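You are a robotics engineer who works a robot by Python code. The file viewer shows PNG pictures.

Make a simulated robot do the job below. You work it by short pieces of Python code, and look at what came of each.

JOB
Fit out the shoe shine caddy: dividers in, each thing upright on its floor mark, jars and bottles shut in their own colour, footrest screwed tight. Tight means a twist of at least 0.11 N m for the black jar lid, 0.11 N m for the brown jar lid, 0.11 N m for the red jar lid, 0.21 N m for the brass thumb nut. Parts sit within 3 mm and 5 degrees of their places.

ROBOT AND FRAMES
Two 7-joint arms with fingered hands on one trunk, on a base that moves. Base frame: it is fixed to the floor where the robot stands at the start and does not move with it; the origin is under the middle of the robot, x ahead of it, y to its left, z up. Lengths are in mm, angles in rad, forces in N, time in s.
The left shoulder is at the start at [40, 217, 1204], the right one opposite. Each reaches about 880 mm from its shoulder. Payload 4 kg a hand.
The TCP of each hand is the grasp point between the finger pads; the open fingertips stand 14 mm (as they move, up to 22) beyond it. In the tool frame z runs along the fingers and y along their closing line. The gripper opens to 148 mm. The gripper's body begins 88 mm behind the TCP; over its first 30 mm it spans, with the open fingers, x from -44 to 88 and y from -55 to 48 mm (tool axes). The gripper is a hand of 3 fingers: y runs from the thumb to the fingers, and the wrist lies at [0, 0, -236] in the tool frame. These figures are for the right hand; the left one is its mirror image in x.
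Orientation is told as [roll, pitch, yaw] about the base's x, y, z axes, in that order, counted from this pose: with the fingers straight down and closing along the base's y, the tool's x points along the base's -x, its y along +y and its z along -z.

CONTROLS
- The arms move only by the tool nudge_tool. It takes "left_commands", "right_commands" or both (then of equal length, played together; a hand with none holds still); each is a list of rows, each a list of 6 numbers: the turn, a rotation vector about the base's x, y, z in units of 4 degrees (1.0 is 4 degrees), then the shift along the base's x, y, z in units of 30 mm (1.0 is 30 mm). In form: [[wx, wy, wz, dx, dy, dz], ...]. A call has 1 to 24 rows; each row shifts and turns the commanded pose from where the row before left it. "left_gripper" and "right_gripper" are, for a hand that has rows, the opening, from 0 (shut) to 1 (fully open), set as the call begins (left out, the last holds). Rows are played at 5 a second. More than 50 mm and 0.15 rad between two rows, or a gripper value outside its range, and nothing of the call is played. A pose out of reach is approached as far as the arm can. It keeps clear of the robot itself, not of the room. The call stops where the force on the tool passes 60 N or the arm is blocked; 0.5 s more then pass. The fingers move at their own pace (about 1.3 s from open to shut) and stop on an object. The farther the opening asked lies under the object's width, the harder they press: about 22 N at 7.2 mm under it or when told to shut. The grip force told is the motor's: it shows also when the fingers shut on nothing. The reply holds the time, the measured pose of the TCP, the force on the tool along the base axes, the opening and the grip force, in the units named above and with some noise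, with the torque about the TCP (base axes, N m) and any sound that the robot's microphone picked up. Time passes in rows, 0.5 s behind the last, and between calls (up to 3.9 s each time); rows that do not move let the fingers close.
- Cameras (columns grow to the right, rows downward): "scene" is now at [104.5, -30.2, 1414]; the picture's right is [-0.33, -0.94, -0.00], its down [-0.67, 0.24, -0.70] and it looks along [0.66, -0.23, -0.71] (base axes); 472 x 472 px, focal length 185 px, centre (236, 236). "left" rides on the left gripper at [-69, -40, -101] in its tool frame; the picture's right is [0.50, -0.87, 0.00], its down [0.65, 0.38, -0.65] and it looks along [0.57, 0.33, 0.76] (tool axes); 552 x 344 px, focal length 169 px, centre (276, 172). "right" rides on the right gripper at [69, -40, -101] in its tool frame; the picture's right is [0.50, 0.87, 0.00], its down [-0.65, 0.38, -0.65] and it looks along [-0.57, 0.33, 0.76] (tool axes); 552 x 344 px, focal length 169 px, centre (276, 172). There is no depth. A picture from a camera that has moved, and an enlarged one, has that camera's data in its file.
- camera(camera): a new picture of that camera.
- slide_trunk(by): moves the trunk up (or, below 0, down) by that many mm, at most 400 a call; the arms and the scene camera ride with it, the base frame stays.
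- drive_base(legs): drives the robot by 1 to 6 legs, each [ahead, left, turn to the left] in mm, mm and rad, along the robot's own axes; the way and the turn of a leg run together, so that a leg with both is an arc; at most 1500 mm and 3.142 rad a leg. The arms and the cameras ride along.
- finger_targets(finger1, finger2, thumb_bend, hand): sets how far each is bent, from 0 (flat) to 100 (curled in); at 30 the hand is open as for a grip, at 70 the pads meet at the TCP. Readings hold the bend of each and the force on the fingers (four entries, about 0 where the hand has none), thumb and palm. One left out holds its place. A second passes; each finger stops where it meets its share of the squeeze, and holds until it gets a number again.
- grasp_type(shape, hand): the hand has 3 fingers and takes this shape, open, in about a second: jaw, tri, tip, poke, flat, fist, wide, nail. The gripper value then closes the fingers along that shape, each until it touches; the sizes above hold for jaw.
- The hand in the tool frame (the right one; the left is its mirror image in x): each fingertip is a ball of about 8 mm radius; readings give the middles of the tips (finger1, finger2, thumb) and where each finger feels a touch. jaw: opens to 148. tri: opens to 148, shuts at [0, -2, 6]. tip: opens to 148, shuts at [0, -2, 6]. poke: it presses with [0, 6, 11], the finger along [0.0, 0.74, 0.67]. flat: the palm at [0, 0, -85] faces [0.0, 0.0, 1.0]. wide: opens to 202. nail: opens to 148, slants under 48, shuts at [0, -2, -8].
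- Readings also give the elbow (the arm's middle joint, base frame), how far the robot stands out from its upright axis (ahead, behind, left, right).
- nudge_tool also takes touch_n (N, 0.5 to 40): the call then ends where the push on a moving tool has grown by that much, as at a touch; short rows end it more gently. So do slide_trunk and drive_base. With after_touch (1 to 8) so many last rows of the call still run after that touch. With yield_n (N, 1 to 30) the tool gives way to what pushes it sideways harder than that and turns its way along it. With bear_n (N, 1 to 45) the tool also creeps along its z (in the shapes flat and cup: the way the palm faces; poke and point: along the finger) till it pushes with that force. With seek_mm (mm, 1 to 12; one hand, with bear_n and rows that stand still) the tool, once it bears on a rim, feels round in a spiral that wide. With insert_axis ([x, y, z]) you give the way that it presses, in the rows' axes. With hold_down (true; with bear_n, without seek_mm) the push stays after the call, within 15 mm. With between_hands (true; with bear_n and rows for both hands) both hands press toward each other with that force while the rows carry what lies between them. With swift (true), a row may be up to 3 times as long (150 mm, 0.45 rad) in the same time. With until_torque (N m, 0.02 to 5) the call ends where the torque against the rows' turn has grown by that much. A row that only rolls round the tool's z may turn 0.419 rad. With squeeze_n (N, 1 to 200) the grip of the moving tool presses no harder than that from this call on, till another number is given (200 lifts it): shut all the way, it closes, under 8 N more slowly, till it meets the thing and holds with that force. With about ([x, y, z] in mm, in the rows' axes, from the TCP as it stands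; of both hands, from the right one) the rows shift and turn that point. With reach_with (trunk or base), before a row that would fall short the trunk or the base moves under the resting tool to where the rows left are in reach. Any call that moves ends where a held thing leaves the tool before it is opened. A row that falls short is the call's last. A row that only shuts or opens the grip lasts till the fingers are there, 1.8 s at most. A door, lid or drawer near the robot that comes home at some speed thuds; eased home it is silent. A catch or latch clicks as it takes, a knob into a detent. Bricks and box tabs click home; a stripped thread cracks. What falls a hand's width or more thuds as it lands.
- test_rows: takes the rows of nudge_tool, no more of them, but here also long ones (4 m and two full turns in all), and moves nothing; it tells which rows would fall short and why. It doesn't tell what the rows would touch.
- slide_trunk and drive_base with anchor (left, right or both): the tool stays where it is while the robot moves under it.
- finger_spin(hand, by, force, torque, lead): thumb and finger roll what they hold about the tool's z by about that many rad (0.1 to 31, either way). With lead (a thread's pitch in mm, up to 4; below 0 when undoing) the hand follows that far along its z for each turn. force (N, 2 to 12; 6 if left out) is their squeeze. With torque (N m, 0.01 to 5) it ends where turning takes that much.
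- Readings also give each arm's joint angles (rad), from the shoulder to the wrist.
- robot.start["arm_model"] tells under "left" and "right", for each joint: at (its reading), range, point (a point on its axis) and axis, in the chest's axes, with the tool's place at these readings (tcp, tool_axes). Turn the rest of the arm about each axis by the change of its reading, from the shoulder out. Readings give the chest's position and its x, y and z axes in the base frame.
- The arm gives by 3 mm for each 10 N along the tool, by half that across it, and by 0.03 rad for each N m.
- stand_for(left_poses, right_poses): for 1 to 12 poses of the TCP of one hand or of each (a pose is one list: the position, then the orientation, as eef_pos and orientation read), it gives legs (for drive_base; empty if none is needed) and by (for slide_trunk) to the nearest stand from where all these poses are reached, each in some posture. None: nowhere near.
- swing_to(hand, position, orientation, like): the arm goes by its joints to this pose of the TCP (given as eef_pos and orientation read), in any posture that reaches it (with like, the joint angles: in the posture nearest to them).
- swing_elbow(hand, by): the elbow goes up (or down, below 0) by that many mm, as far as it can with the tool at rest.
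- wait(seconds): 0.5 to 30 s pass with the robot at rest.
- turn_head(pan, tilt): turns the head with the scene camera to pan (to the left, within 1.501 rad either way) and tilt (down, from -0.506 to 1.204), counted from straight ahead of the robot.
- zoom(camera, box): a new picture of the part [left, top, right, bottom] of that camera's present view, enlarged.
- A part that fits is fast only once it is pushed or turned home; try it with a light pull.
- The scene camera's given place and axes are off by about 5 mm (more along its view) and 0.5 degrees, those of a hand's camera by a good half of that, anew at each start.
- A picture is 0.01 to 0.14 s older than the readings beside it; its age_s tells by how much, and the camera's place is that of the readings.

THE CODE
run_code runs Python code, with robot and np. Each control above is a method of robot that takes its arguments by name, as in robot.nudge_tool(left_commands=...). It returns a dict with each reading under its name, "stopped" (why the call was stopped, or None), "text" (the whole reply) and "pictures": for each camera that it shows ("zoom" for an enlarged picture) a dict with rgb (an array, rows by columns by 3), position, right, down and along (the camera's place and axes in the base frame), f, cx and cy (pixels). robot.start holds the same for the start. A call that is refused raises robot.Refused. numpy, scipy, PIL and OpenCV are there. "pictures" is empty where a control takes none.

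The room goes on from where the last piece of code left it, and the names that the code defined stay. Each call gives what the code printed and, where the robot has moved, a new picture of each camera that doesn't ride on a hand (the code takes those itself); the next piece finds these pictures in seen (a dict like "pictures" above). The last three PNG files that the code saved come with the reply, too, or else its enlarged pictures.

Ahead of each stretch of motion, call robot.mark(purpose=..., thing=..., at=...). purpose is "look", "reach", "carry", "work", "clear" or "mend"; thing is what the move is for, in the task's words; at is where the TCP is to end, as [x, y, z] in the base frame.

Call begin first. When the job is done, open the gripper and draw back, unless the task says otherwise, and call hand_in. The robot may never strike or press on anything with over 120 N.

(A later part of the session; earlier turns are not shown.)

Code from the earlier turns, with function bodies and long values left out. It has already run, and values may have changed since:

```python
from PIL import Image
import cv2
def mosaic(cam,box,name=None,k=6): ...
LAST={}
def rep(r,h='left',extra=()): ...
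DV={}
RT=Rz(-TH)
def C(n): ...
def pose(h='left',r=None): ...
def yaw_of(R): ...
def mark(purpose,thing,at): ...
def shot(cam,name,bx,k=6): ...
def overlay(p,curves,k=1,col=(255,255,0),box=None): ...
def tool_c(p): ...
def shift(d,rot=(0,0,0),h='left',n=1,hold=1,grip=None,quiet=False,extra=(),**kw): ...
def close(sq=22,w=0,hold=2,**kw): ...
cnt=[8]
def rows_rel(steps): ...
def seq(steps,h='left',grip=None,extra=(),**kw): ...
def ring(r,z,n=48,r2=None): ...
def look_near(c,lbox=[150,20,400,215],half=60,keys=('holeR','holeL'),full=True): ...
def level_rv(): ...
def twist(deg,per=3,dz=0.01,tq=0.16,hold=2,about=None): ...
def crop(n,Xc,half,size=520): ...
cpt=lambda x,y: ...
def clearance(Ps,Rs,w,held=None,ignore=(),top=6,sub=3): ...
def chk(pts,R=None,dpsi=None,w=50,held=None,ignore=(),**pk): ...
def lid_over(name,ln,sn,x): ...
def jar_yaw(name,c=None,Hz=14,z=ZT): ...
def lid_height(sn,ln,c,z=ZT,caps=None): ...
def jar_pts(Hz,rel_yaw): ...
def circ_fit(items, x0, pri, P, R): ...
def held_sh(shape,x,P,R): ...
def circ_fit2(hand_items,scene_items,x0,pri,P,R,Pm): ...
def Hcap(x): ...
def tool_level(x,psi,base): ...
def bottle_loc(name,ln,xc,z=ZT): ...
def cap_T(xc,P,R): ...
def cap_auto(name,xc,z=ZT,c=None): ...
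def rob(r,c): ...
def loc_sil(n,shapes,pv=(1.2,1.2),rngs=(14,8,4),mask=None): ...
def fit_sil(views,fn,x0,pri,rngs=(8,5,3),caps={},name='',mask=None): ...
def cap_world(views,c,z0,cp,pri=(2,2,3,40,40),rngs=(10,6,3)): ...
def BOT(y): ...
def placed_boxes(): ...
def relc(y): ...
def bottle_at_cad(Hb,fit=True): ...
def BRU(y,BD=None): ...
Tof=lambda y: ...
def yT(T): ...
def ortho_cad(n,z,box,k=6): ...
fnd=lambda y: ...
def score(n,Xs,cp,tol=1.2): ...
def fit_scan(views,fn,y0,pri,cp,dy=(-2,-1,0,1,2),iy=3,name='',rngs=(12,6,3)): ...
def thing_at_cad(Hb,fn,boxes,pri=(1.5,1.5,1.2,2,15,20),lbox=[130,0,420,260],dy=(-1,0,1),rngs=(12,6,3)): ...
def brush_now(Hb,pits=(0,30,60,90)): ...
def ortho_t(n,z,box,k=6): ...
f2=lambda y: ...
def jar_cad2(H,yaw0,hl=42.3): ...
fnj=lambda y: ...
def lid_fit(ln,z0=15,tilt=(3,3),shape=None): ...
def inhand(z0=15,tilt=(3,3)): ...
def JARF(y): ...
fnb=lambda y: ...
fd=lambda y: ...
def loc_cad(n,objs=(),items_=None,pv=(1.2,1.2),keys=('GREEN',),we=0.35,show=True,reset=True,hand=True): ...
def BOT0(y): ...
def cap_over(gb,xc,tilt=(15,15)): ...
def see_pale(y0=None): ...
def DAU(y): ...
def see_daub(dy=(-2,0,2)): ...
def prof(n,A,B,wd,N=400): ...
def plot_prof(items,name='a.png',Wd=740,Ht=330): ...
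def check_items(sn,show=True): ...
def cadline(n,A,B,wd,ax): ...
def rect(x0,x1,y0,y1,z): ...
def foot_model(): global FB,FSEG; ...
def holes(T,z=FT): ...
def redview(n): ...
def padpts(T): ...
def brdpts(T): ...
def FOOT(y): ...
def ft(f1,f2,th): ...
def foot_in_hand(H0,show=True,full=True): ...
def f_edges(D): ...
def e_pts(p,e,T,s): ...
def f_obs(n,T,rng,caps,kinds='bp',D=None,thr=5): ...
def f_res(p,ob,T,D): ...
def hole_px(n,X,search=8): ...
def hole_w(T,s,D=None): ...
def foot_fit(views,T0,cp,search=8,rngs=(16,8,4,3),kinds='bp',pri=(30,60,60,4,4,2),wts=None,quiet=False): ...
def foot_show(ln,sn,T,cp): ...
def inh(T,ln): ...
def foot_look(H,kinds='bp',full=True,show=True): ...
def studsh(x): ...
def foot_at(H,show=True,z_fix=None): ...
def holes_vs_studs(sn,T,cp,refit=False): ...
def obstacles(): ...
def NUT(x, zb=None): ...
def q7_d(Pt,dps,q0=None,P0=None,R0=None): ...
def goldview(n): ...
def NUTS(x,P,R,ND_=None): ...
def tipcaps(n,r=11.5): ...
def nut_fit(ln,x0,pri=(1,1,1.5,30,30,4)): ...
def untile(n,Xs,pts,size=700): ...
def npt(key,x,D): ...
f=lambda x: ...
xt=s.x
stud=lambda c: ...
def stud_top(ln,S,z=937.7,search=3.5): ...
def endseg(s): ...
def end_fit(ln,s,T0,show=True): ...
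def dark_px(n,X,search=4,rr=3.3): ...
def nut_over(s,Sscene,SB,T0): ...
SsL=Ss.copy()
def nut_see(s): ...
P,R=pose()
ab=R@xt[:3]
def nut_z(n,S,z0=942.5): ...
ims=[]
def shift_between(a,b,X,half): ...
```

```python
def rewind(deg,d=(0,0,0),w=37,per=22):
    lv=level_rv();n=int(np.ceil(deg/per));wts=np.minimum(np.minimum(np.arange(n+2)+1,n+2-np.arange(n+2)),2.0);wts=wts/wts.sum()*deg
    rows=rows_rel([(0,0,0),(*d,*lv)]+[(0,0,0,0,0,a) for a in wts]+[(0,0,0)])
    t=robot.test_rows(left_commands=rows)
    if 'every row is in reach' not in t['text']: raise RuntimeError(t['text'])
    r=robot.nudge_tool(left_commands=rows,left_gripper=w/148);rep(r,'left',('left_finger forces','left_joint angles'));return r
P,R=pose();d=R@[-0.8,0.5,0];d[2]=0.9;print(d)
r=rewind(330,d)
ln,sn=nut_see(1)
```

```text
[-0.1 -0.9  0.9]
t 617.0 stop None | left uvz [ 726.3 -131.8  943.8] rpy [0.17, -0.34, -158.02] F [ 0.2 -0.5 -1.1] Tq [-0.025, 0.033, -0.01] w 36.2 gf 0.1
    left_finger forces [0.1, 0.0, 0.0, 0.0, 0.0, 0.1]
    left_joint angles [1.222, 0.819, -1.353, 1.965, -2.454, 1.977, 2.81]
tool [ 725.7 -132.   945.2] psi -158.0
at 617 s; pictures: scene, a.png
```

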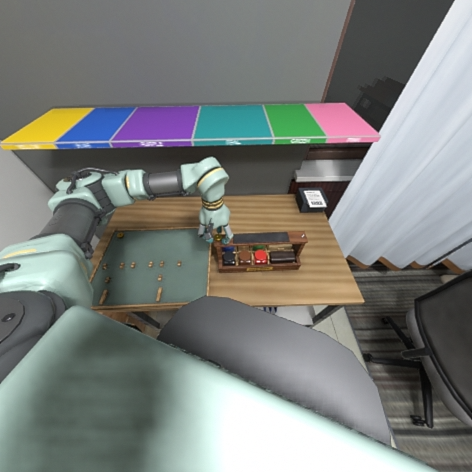

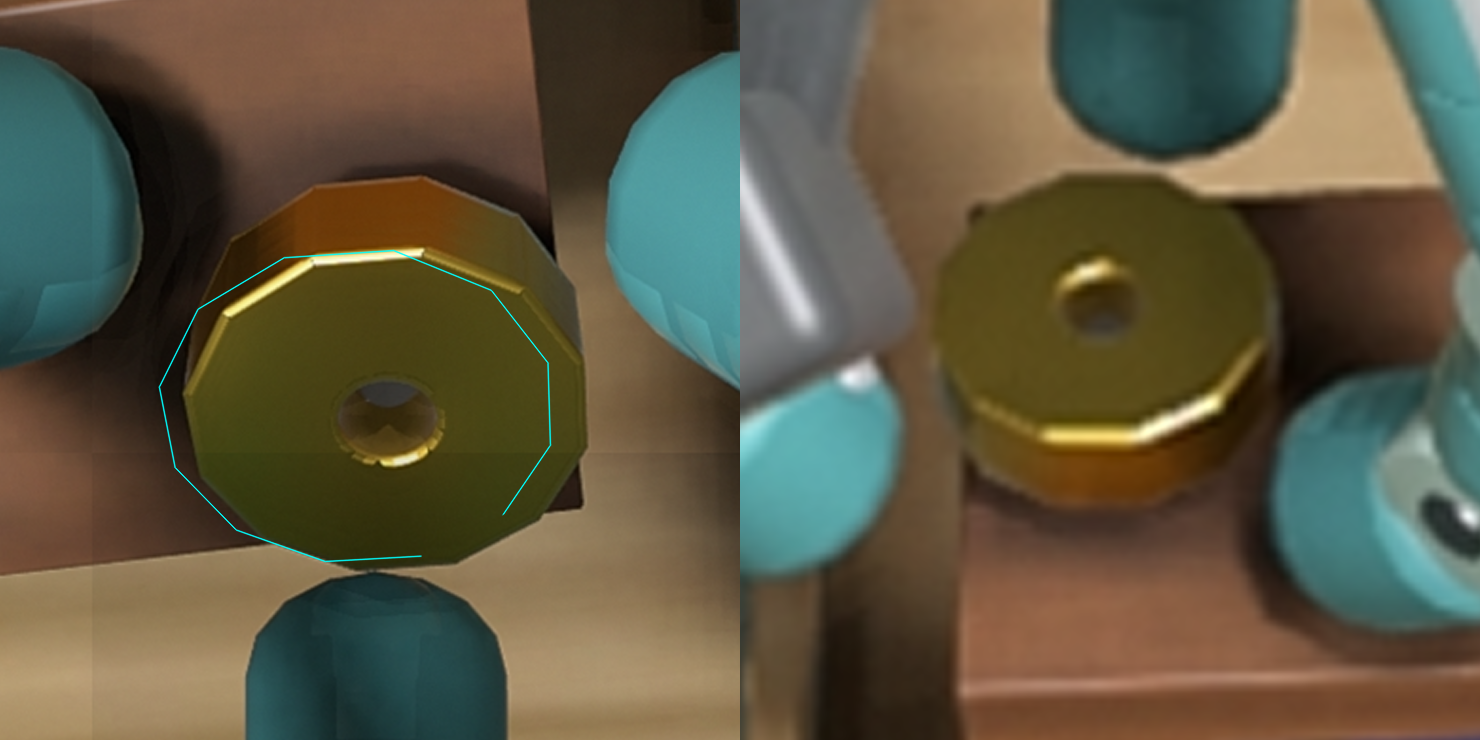

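```python
shift((0,1.1,0.3),hold=0,quiet=True)
r=close(22,hold=1);print(r.get('left_touch'))
def twist_run(deg,per=8,dz=0.0042,tq=0.1):
    left=deg
    while left<-0.5:
        d=max(left,-per*22);r=twist(d,per=per,dz=dz,tq=tq,hold=2 if d==left else 0);left-=d
        if r['stopped']: break
    return r
r=twist_run(-330,per=15,tq=0.08) if False else twist_run(-330,per=8)
ln,sn=nut_see(1)
```

```text
t 619.3 stop None | left uvz [ 724.  -129.5  945.1] rpy [0.06, -0.34, -158.02] F [-2.9  0.3  0.6] Tq [0.003, 0.045, 0.0] w 20.5 gf 19.5
    left_fingertips [[-16.2, 9.3, 6.4], [15.5, 9.4, 5.4], [-0.2, -17.3, 6.1]]
    left_finger forces [15.7, 15.8, 0.0, 0.0, 16.7, 0.0]
    left_bend [65.0, 64.0, 65.0]
[[-11.3, 6.6, 6.1], [12.6, 6.2, 5.3], [0.6, -12.3, 6.4]]
t 624.3 stop None | left uvz [ 727.9 -131.1  945.2] rpy [0.0, -0.34, 25.51] F [ 5.4 -1.2 -0.7] Tq [-0.021, -0.052, 0.04] w 19.9 gf 21.5
   turned -176.5 q7 -0.01 ff [20.5, 21.5, 0.0, 0.0, 22.1, 0.1] None [[-10.5, 6.5, 6.4], [12.8, 7.0, 5.0], [0.9, -12.2, 5.7]]
t 629.3 stop None | left uvz [ 724.9 -129.9  944.5] rpy [0.06, -0.34, -128.22] F [-1.5 -0.8  0.6] Tq [-0.012, 0.028, 0.03] w 19.9 gf 21.9
   turned -153.7 q7 -2.573 ff [20.6, 22.9, 0.0, 0.0, 20.1, 0.0] [-2.47, -1.07, 0.06] [[-11.0, 8.3, 6.0], [13.3, 6.6, 5.4], [0.8, -12.0, 6.4]]
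tool [ 724.4 -129.4  945.2] psi -128.3
at 629 s; pictures: scene, a.png
```

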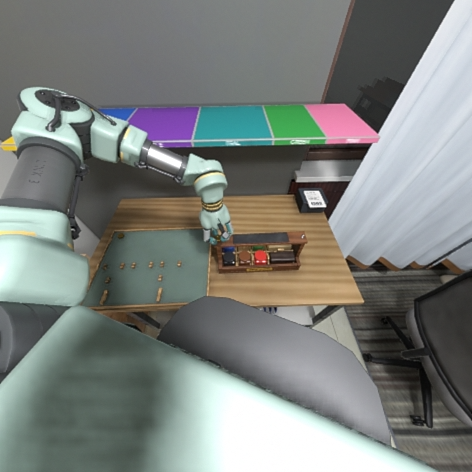

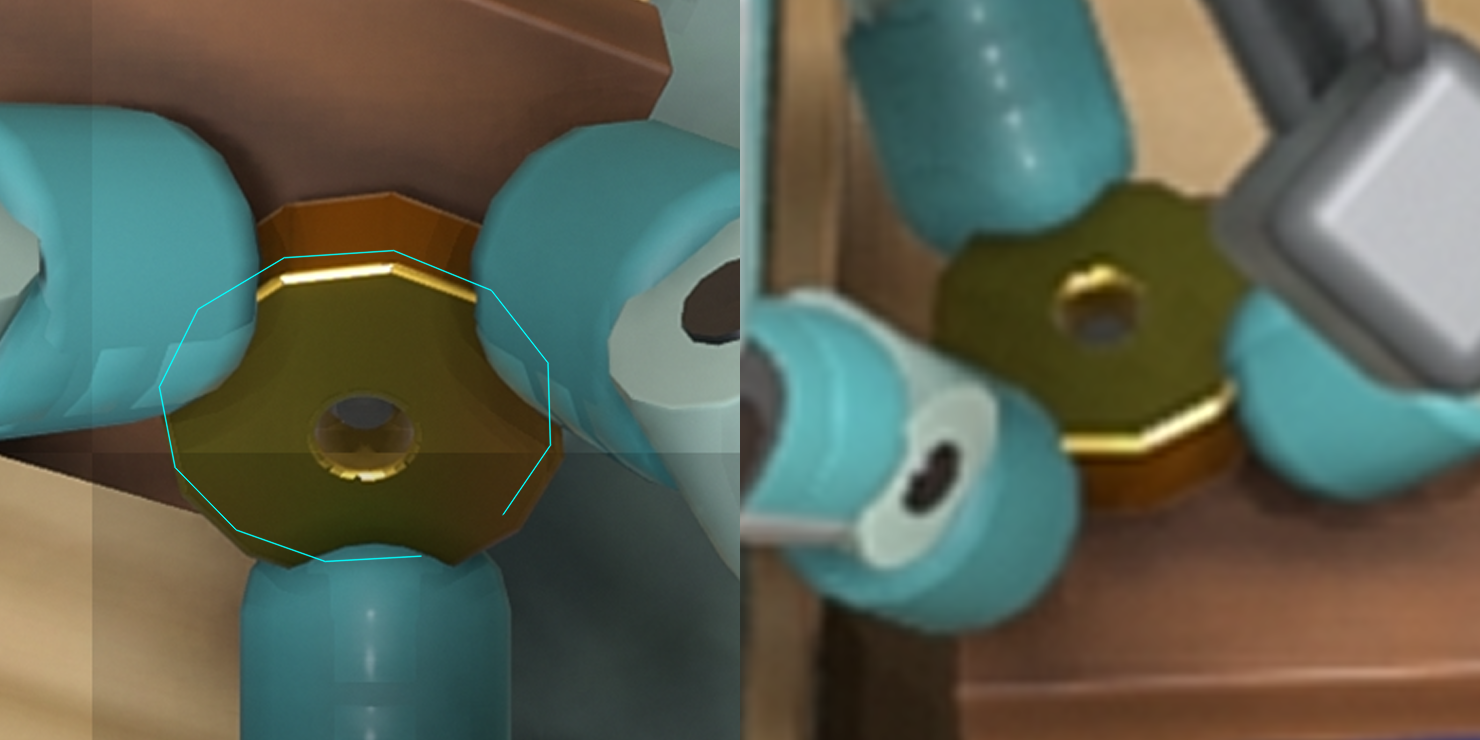

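```python
r=rewind(330,(0,0,0.2))
ln,sn=nut_see(1)
ims=[]
for n in('s217','s220',sn):
    q=crop(n,np.r_[SsL[:2],938],22,500);ims.append(overlay(q,[ring(3.7,0,49)+np.r_[SsL[:2],939.8],ring(13.7,0,49)+np.r_[SsL[:2],939.8]],col=(0,255,255)))
Image.fromarray(np.hstack(ims)).save('b.png')
```

```text
t 634.5 stop None | left uvz [ 725.  -129.7  944.9] rpy [-0.0, 0.11, -158.31] F [0.3 0.  0.8] Tq [-0.004, 0.009, -0.02] w 37.3 gf 0.1
    left_finger forces [0.0, 0.1, 0.1, 0.1, 0.1, 0.0]
    left_joint angles [1.236, 0.824, -1.37, 1.972, -2.449, 1.969, 2.819]
tool [ 726.3 -129.3  946.2] psi -158.2
at 635 s; pictures: scene, a.png, b.png
```

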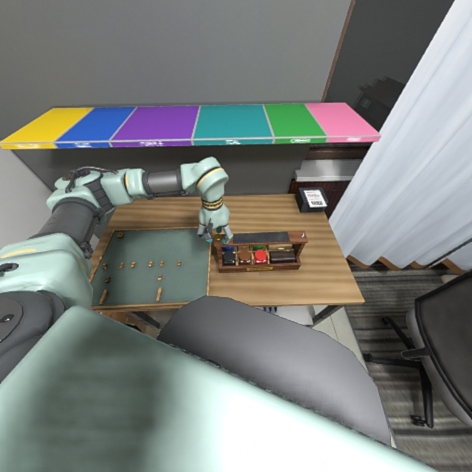

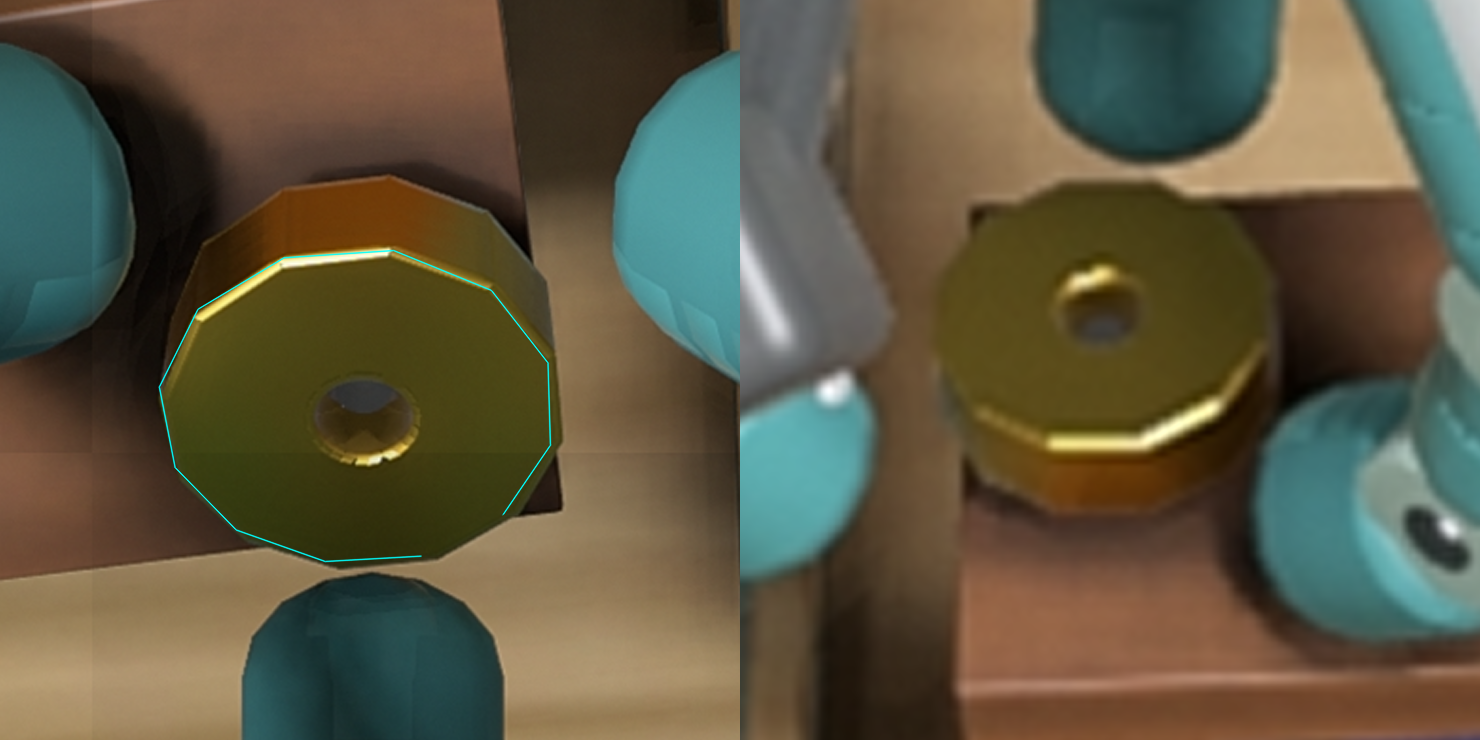

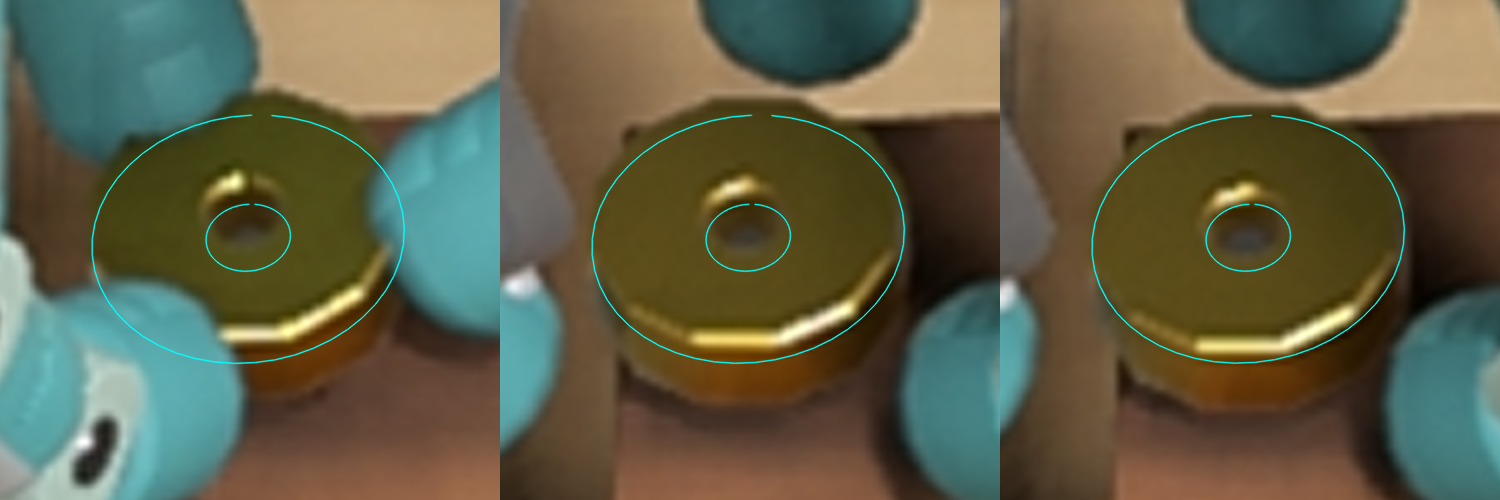

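```python
def stroke(angs,pitch=1.0,tq=0.09,about=None):
    kw=dict(until_torque=tq)
    if about is not None: kw['about']=[float(a) for a in RT.T@about]
    psi0=yaw_of(pose()[1]);r=seq([(0,0,-pitch*a/360,0,0,-a) for a in angs],**kw)
    print('   turned',round((psi0-yaw_of(pose()[1]))%360,1),'of',round(sum(angs)),'q7',r['left_joint angles'][6],'ff',r['left_finger forces'],r.get('left_touch'));return r
r=close(22,hold=1)
r=stroke([8]+[17]*15+[13,10,9,8,8,8,7,4])
ln,sn=nut_see(1)
```

```text
t 636.6 stop None | left uvz [ 724.7 -130.1  944.4] rpy [0.0, 0.0, -158.37] F [ 0.3 -1.3  0. ] Tq [0.001, 0.022, -0.02] w 21.5 gf 21.5
    left_fingertips [[-14.6, 9.6, 6.3], [16.2, 9.8, 5.1], [0.5, -17.6, 5.5]]
    left_finger forces [19.4, 18.8, 0.0, 0.0, 19.5, 0.0]
    left_bend [65.0, 64.0, 64.0]
t 641.9 stop None | left uvz [ 725.9 -131.   944.5] rpy [0.17, -0.06, -128.5] F [ 1.4 -3.2 -0.2] Tq [-0.049, 0.012, 0.08] w 21.3 gf 22.1
   turned 330.1 of 330 q7 -2.574 ff [20.3, 19.0, 0.0, 0.0, 21.4, 0.0] [[-12.2, 5.2, 6.1], [13.4, 6.2, 5.5], [-0.4, -13.2, 6.0]]
tool [ 726.9 -132.1  944. ] psi -128.6
at 642 s; pictures: scene, a.png
```

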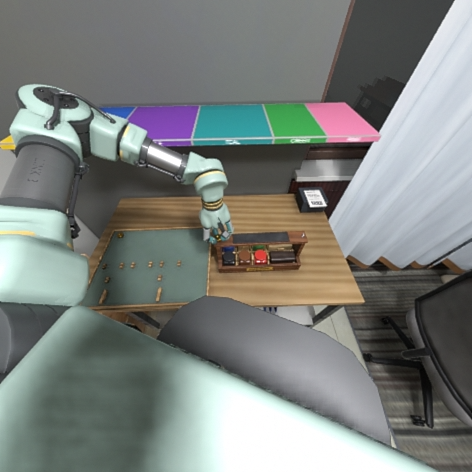

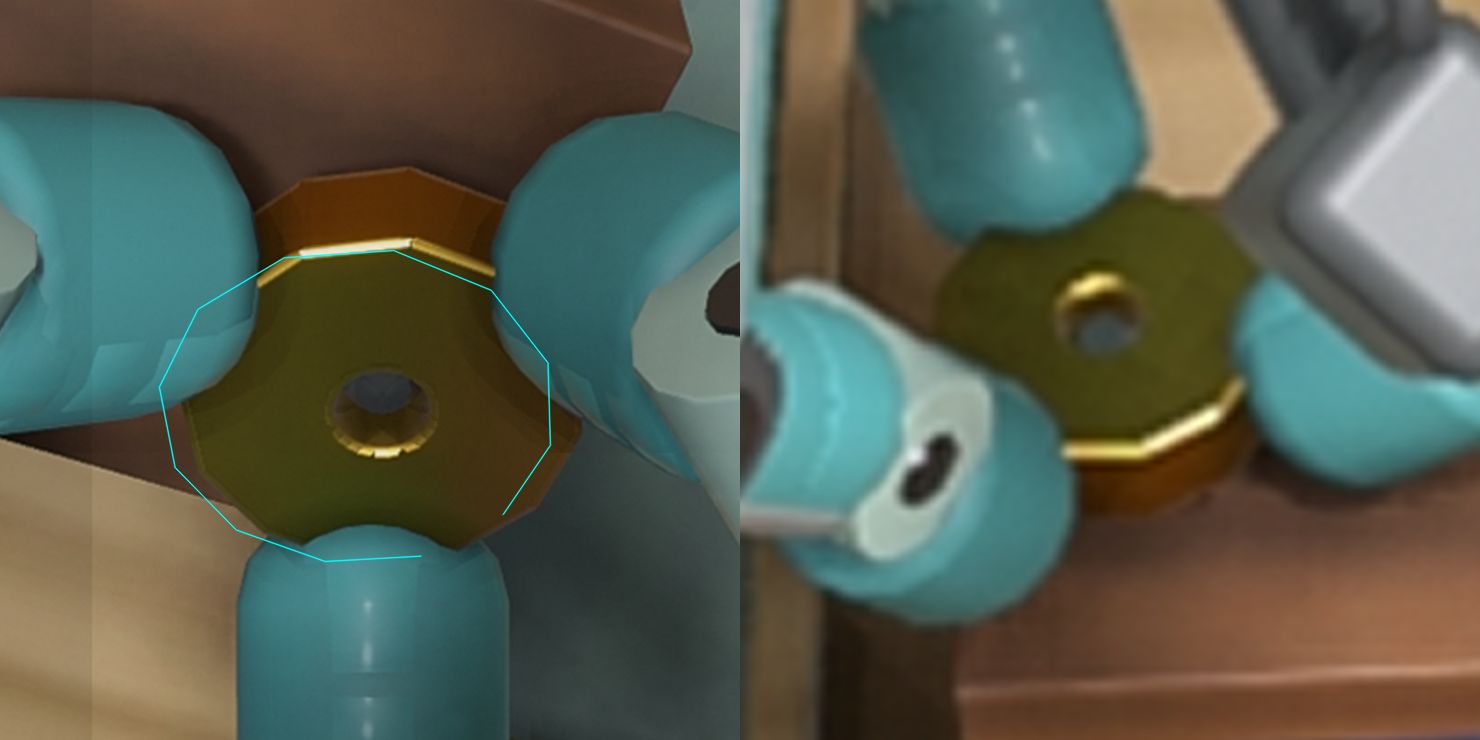

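```python
r=robot.wait(seconds=0.5);rep(r)
r=rewind(330,(0,0.3,0.0))
ln,sn=nut_see(1)
ims=[]
for n in('s220','s222',sn):
    q=crop(n,np.r_[SsL[:2],938],22,500);ims.append(overlay(q,[ring(3.7,0,49)+np.r_[SsL[:2],939.8],ring(13.7,0,49)+np.r_[SsL[:2],939.8]],col=(0,255,255)))
Image.fromarray(np.hstack(ims)).save('b.png')
```

```text
t 642.4 stop None | left uvz [ 725.9 -131.1  944.5] rpy [0.29, 0.06, -128.68] F [ 0.7 -3.7 -0.4] Tq [-0.029, 0.042, 0.0] w 21.6 gf 22.4
t 647.8 stop None | left uvz [ 725.8 -129.1  945.8] rpy [-0.29, 0.06, -158.37] F [-0.3 -0.5 -0.1] Tq [-0.021, 0.024, 0.03] w 36.7 gf 0.0
    left_finger forces [0.1, 0.1, 0.0, 0.0, 0.0, 0.0]
    left_joint angles [1.232, 0.82, -1.375, 1.967, -2.449, 1.967, 2.817]
tool [ 725.4 -129.1  946. ] psi -158.3
at 648 s; pictures: scene, a.png, b.png
```

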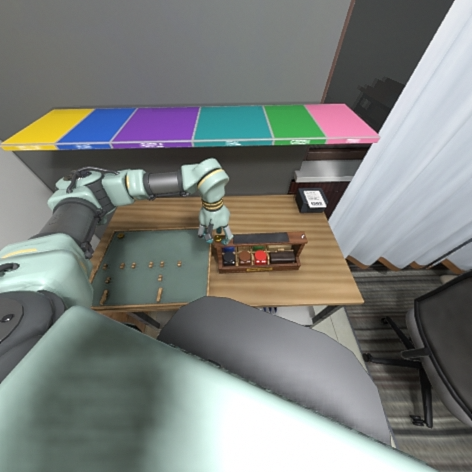

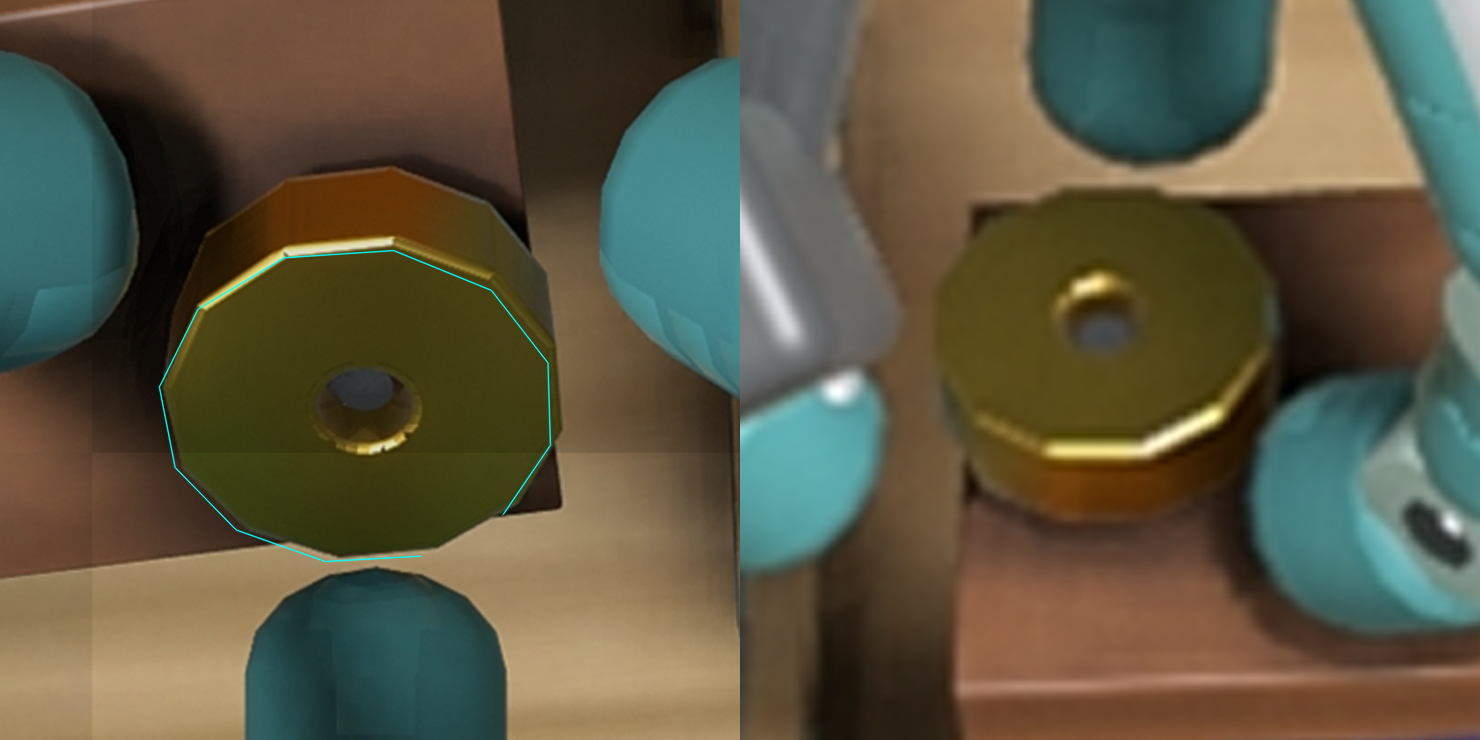

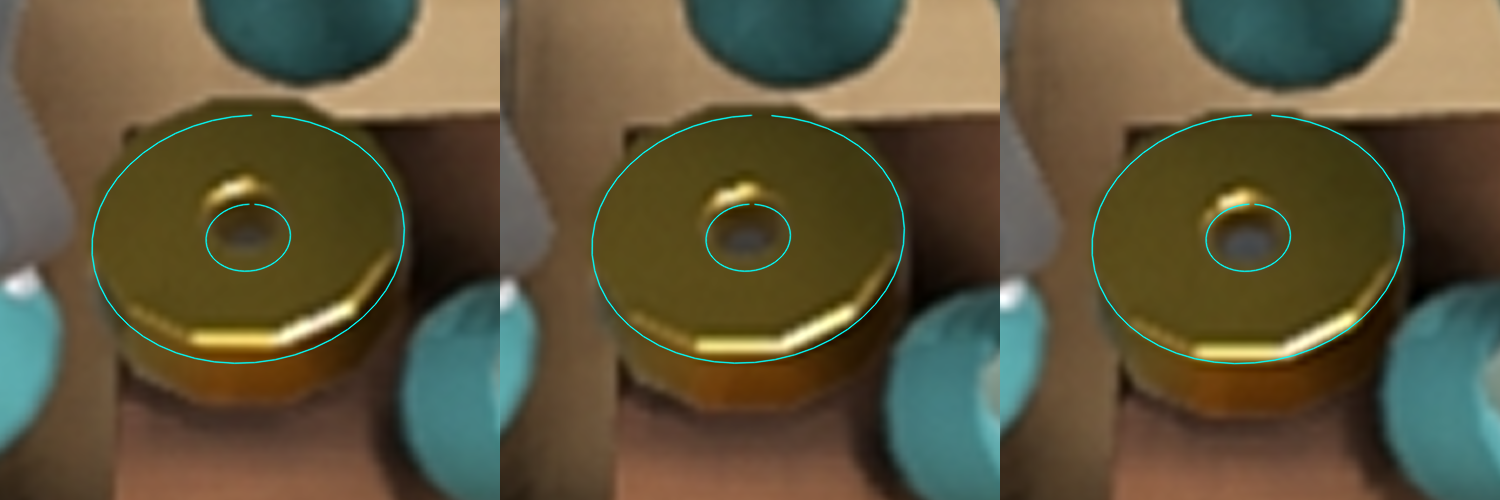

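```python
shift((0,-0.6,-1.2),hold=0,quiet=True)
r=close(22,hold=1)
r=stroke([5]+[8]*23)
if not r['stopped']: r=stroke([8]*17+[5])
ln,sn=nut_see(1)
```

```text
t 650.2 stop None | left uvz [ 726.4 -129.6  943.8] rpy [-0.29, 0.06, -158.48] F [ 1.4  1.7 -0.1] Tq [0.017, -0.014, -0.01] w 23.7 gf 18.9
    left_fingertips [[-16.1, 8.7, 4.9], [15.9, 9.2, 4.8], [-0.2, -17.9, 5.1]]
    left_finger forces [13.6, 13.6, 0.1, 0.0, 15.0, 0.1]
    left_bend [65.0, 65.0, 64.0]
t 655.7 stop None | left uvz [ 723.7 -130.   943.1] rpy [-0.17, 0.17, 12.27] F [-1.2 -2.6 -0.2] Tq [-0.029, -0.034, 0.02] w 21.6 gf 21.8
   turned 189.2 of 189 q7 -0.223 ff [21.9, 19.8, 0.0, 0.0, 20.4, 0.1] [[-12.8, 5.6, 4.7], [9.8, 7.9, 4.8], [-0.9, -12.0, 5.7]]
t 659.9 stop None | left uvz [ 725.5 -129.9  943.1] rpy [-0.17, 0.52, -128.05] F [0.6 2.3 0.1] Tq [0.035, -0.007, 0.06] w 22.2 gf 21.7
   turned 140.3 of 141 q7 -2.571 ff [21.4, 19.2, 0.1, 0.0, 18.9, 0.0] [[-13.0, 7.2, 4.8], [11.0, 7.9, 5.2], [-0.8, -13.1, 5.2]]
tool [ 725.3 -130.1  943.2] psi -128.1
at 660 s; pictures: scene, a.png
```

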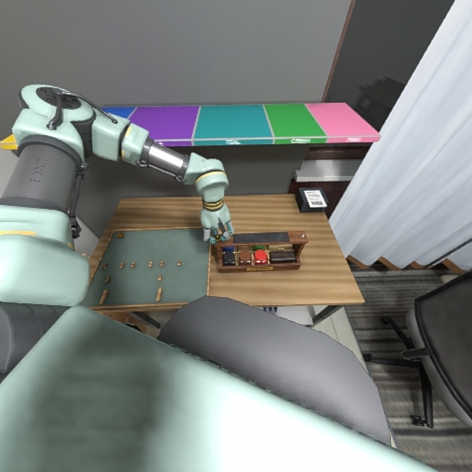

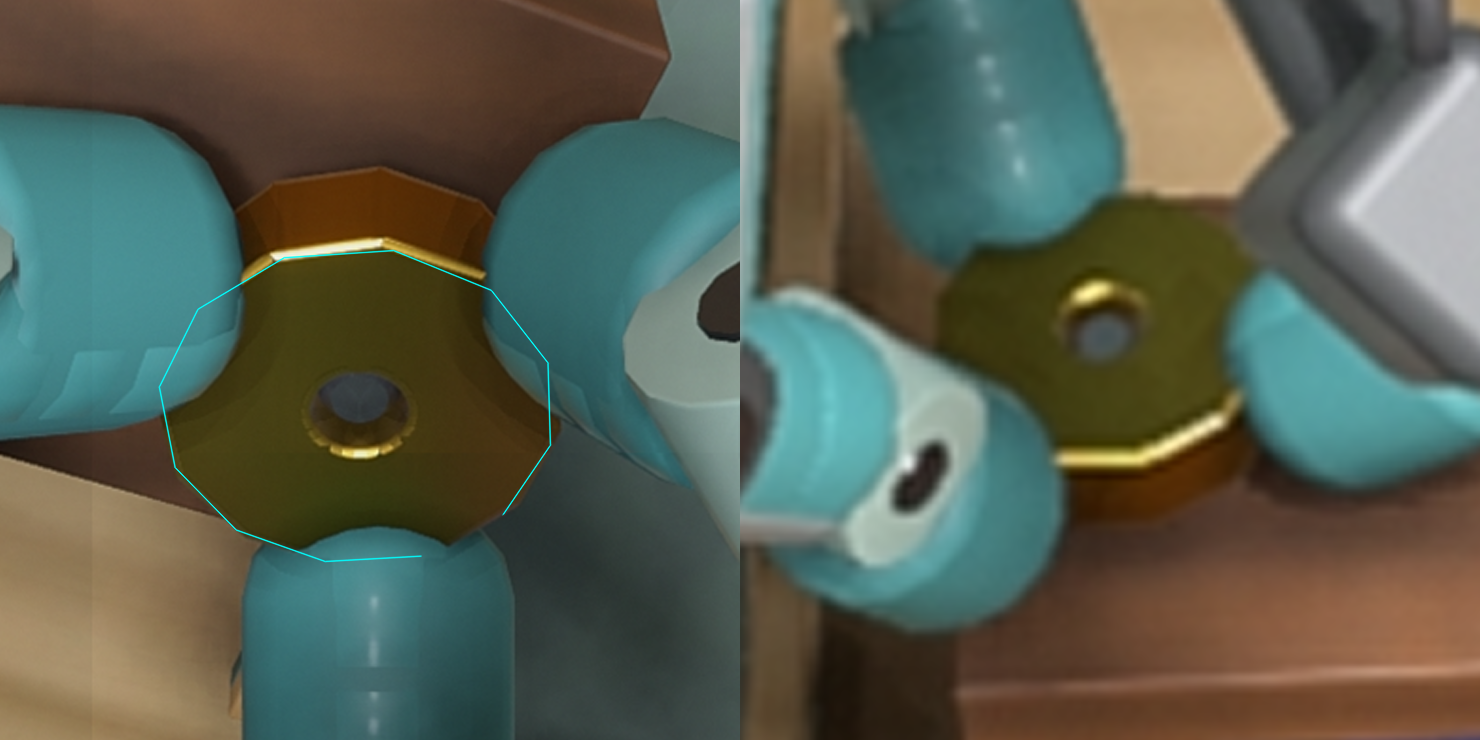

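```python
r=rewind(330,(0,0,0.5))
print(r.get('left_touch'))
r=close(22,hold=1)
r=stroke([4]+[7]*23)
ln,sn=nut_see(1)
```

```text
t 665.1 stop None | left uvz [ 724.7 -129.9  944.7] rpy [-0.17, -0.52, -158.42] F [ 0.2 -0.4 -0.2] Tq [0.014, 0.017, -0.01] w 37.9 gf 0.0
    left_finger forces [0.1, 0.0, 0.0, 0.0, 0.0, 0.0]
    left_joint angles [1.251, 0.826, -1.396, 1.963, -2.417, 1.939, 2.824]
None
t 666.6 stop None | left uvz [ 724.6 -130.   943. ] rpy [-0.29, -0.63, -158.42] F [-2.2  0.6 -0.3] Tq [-0.008, 0.018, 0.02] w 23.0 gf 21.8
    left_fingertips [[-15.1, 7.7, 4.7], [17.0, 9.6, 5.1], [0.0, -16.8, 4.5]]
    left_finger forces [18.0, 19.2, 0.1, 0.0, 20.0, 0.0]
    left_bend [66.0, 64.0, 64.0]
t 672.0 stop None | left uvz [ 727.6 -130.3  944.3] rpy [-0.06, -0.29, 36.62] F [ 6.4 -1.5  0.4] Tq [0.024, -0.055, 0.03] w 23.1 gf 22.3
   turned 165.0 of 165 q7 0.182 ff [18.1, 18.9, 0.0, 0.0, 20.3, 0.1] [[-9.9, 6.3, 5.8], [12.8, 8.4, 4.0], [1.2, -11.6, 5.7]]
tool [ 727.7 -130.7  943.2] psi 36.7
at 672 s; pictures: scene, a.png
```

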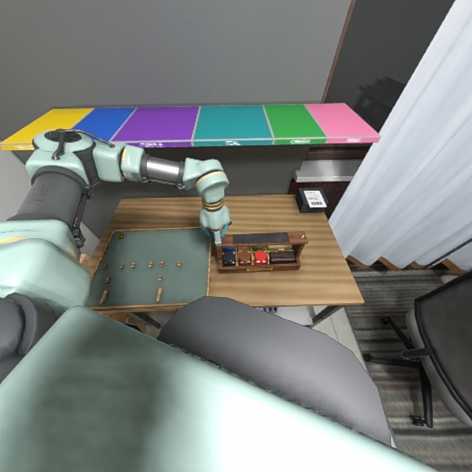

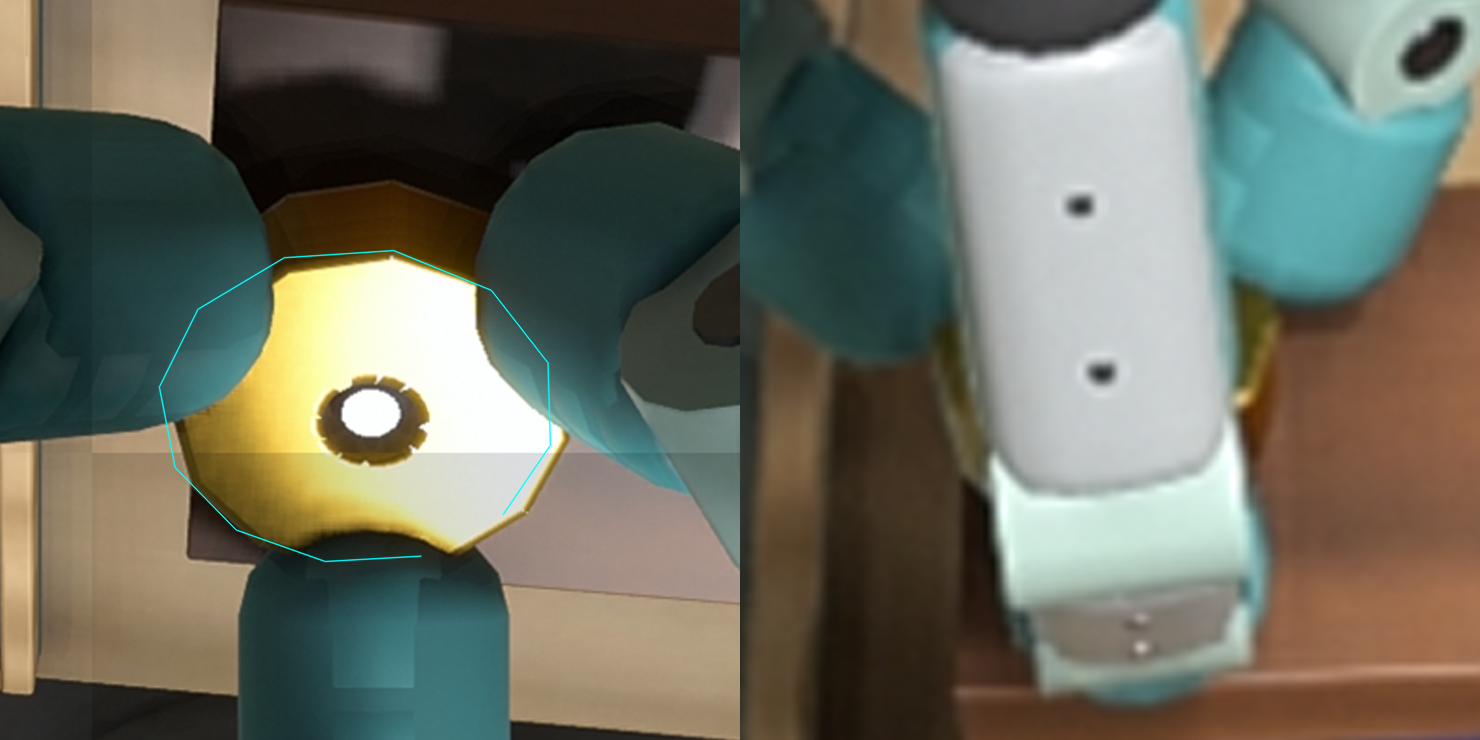

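```python
shift((1.7,-0.4,0),hold=0)
r=stroke([4]+[7]*23,about=np.array([-1.6,0.1,0]))
ln,sn=nut_see(1)
```

```text
t 672.7 stop None | left uvz [ 727.9 -130.4  944.4] rpy [0.0, -0.29, 36.62] F [ 2.4 -0.2  1. ] Tq [-0.007, -0.035, 0.01] w 23.0 gf 21.9
t 676.7 stop stopped in row 16 (left hand): the torque grew by the amount asked; the commanded pose is now the measured one | left uvz [ 725.3 -132.7  947.9] rpy [-0.06, -0.57, -67.14] F [1.8 1.3 1.2] Tq [-0.021, 0.024, -0.04] w 21.2 gf 22.4
   turned 103.8 of 165 q7 -1.541 ff [18.1, 19.9, 0.0, 0.0, 20.5, 0.1] [[-7.9, 10.7, 11.4], [13.5, 8.7, 12.2], [1.6, -12.6, 11.9]]
tool [ 725.7 -132.   947.4] psi -67.1
at 677 s; pictures: scene, a.png
```

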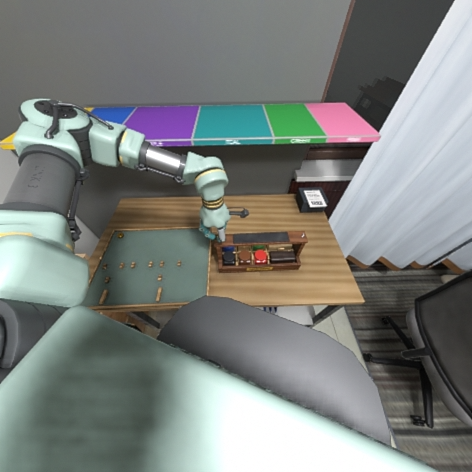

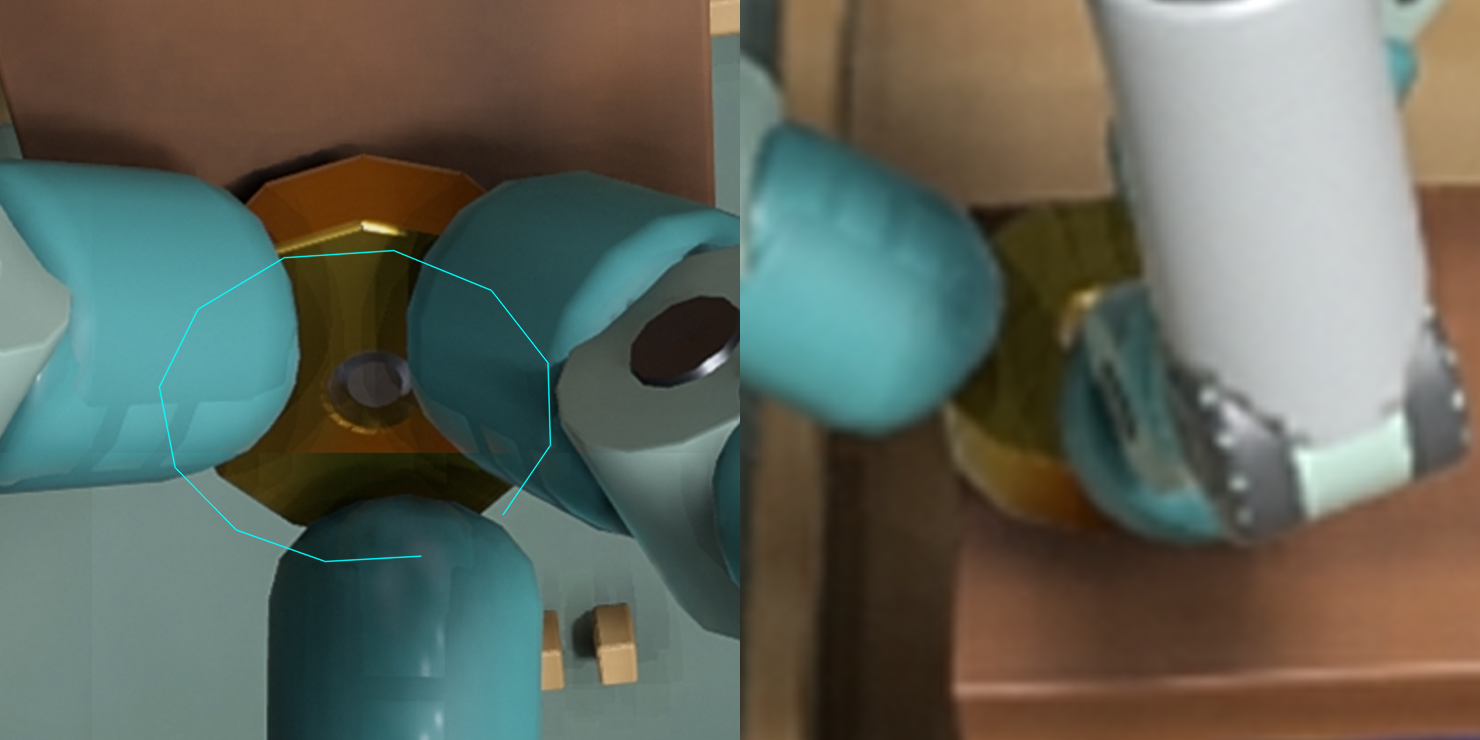

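```python
print(r['text'][:1800])
m=mosaic('right',[0,0,552,344],'rN',2) if False else None
Image.fromarray(crop(sn,(725,-131,950),70,900)['rgb']).save('a.png')
```

```text
time: 676.7
left_eef_pos: [615.1, -406.6, 947.9]
left_orientation: [-0.001, -0.01, -1.575]
left_ft_force: [2.2, 0.5, 1.2]
left_wrist_torque: [-0.01, 0.03, -0.04]
left_gripper_width: 21.2
left_finger_force: 22.4
left_shape: jaw
left_bend: [68.0, 65.0, 66.0]
left_finger forces: [18.1, 19.9, 0.0, 0.0, 20.5, 0.1]
left_fingertips: [[-11.4, 8.1, 3.8], [15.9, 7.1, 3.8], [0.1, -12.3, 3.0]]
left_touch: [[-7.9, 10.7, 11.4], [13.5, 8.7, 12.2], [1.6, -12.6, 11.9]]
left_joint angles: [1.766, 0.757, -2.11, 1.972, -1.977, 1.339, -1.541]
left_elbow: [685.2, -158.1, 1301.5]
right_eef_pos: [104.8, -783.0, 1170.3]
right_orientation: [0.002, 0.0, -0.797]
right_ft_force: [-0.4, 0.0, 0.4]
right_wrist_torque: [-0.01, -0.02, -0.02]
right_gripper_width: 147.8
right_finger_force: 0.1
right_shape: jaw
right_bend: [30.0, 30.0, 30.0]
right_finger forces: [0.0, 0.1, 0.0, 0.1, 0.0, 0.0]
right_fingertips: [[71.4, 41.2, 6.5], [-71.5, 40.8, 4.9], [0.0, -82.9, 6.4]]
right_joint angles: [-0.155, 2.248, 0.113, 2.032, -1.398, 1.456, 1.602]
right_elbow: [-143.9, -663.2, 1483.5]
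left joints allow a turn about the tool's z of: [1.571, -5.236]
trunk travel left (down, up): [-431.0, 74.0]
robot x, y, heading: [138.6, -241.6, -0.797]
stands out: [510.0, 276.0, 524.0, 580.0]
chest position: [143.1, -245.8, 1260.0]
chest axes: [[0.6997, -0.7144, -0.0038], [0.7145, 0.6997, 0.0003], [0.0024, -0.003, 1.0]]
head pan, tilt: [0.353, 0.899]
stopped in row 16 (left hand): the torque grew by the amount asked; the commanded pose is now the measured one
at 677 s; pictures: a.png
```

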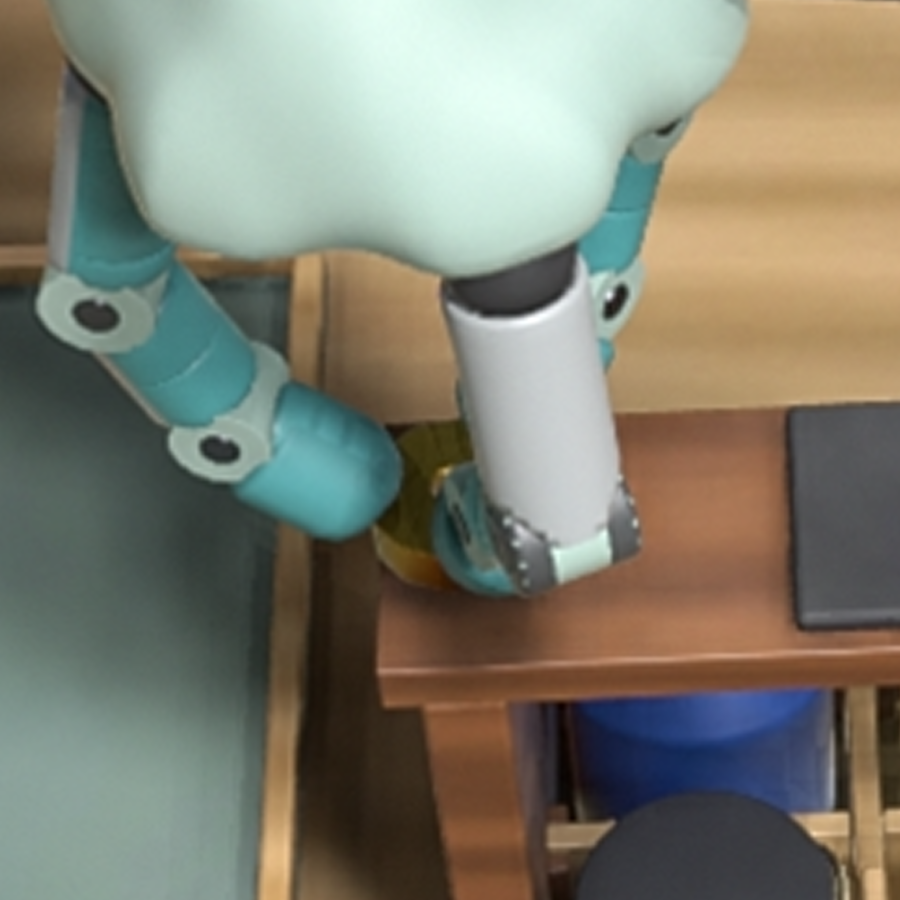

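```python
mark('mend','brass thumb nut',(726,-131,942))
lv=level_rv()
r=seq([(0,0,0),(0.2,1.0,-1,*lv),(0,0,-1,0,0,7.5),(0,0,-1,0,0,7.5),(0,0,0,0,0,15),(0,0,0,0,0,15),(0,0,0)],grip=34,extra=('left_finger forces',))
r=seq([(0,0,-0.8)]*7,touch_n=2,extra=('left_fingertips','left_finger forces','left_touch'))
ln,sn=nut_see(1)
```

```text
t 679.2 stop None | left uvz [ 727.  -131.4  944.3] rpy [0.06, 0.23, -22.16] F [ 0.8 -0.8  0.5] Tq [0.004, -0.009, -0.01] w 33.7 gf 0.0
    left_finger forces [0.0, 0.0, 0.1, 0.0, 0.0, 0.0]
t 681.0 stop None | left uvz [ 724.9 -132.2  939.7] rpy [0.06, 0.11, -22.22] F [-0.1  0.2  1.3] Tq [-0.031, 0.074, 0.0] w 33.7 gf 0.0
    left_fingertips [[-21.5, 12.4, 5.5], [21.9, 11.5, 6.3], [-0.7, -24.6, 5.9]]
    left_finger forces [0.1, 0.0, 0.0, 0.1, 1.7, 0.1]
    left_touch [None, None, [-0.3, -26.9, 14.6]]
tool [ 725.5 -132.1  939.7] psi -22.2
at 681 s; pictures: scene, a.png
```

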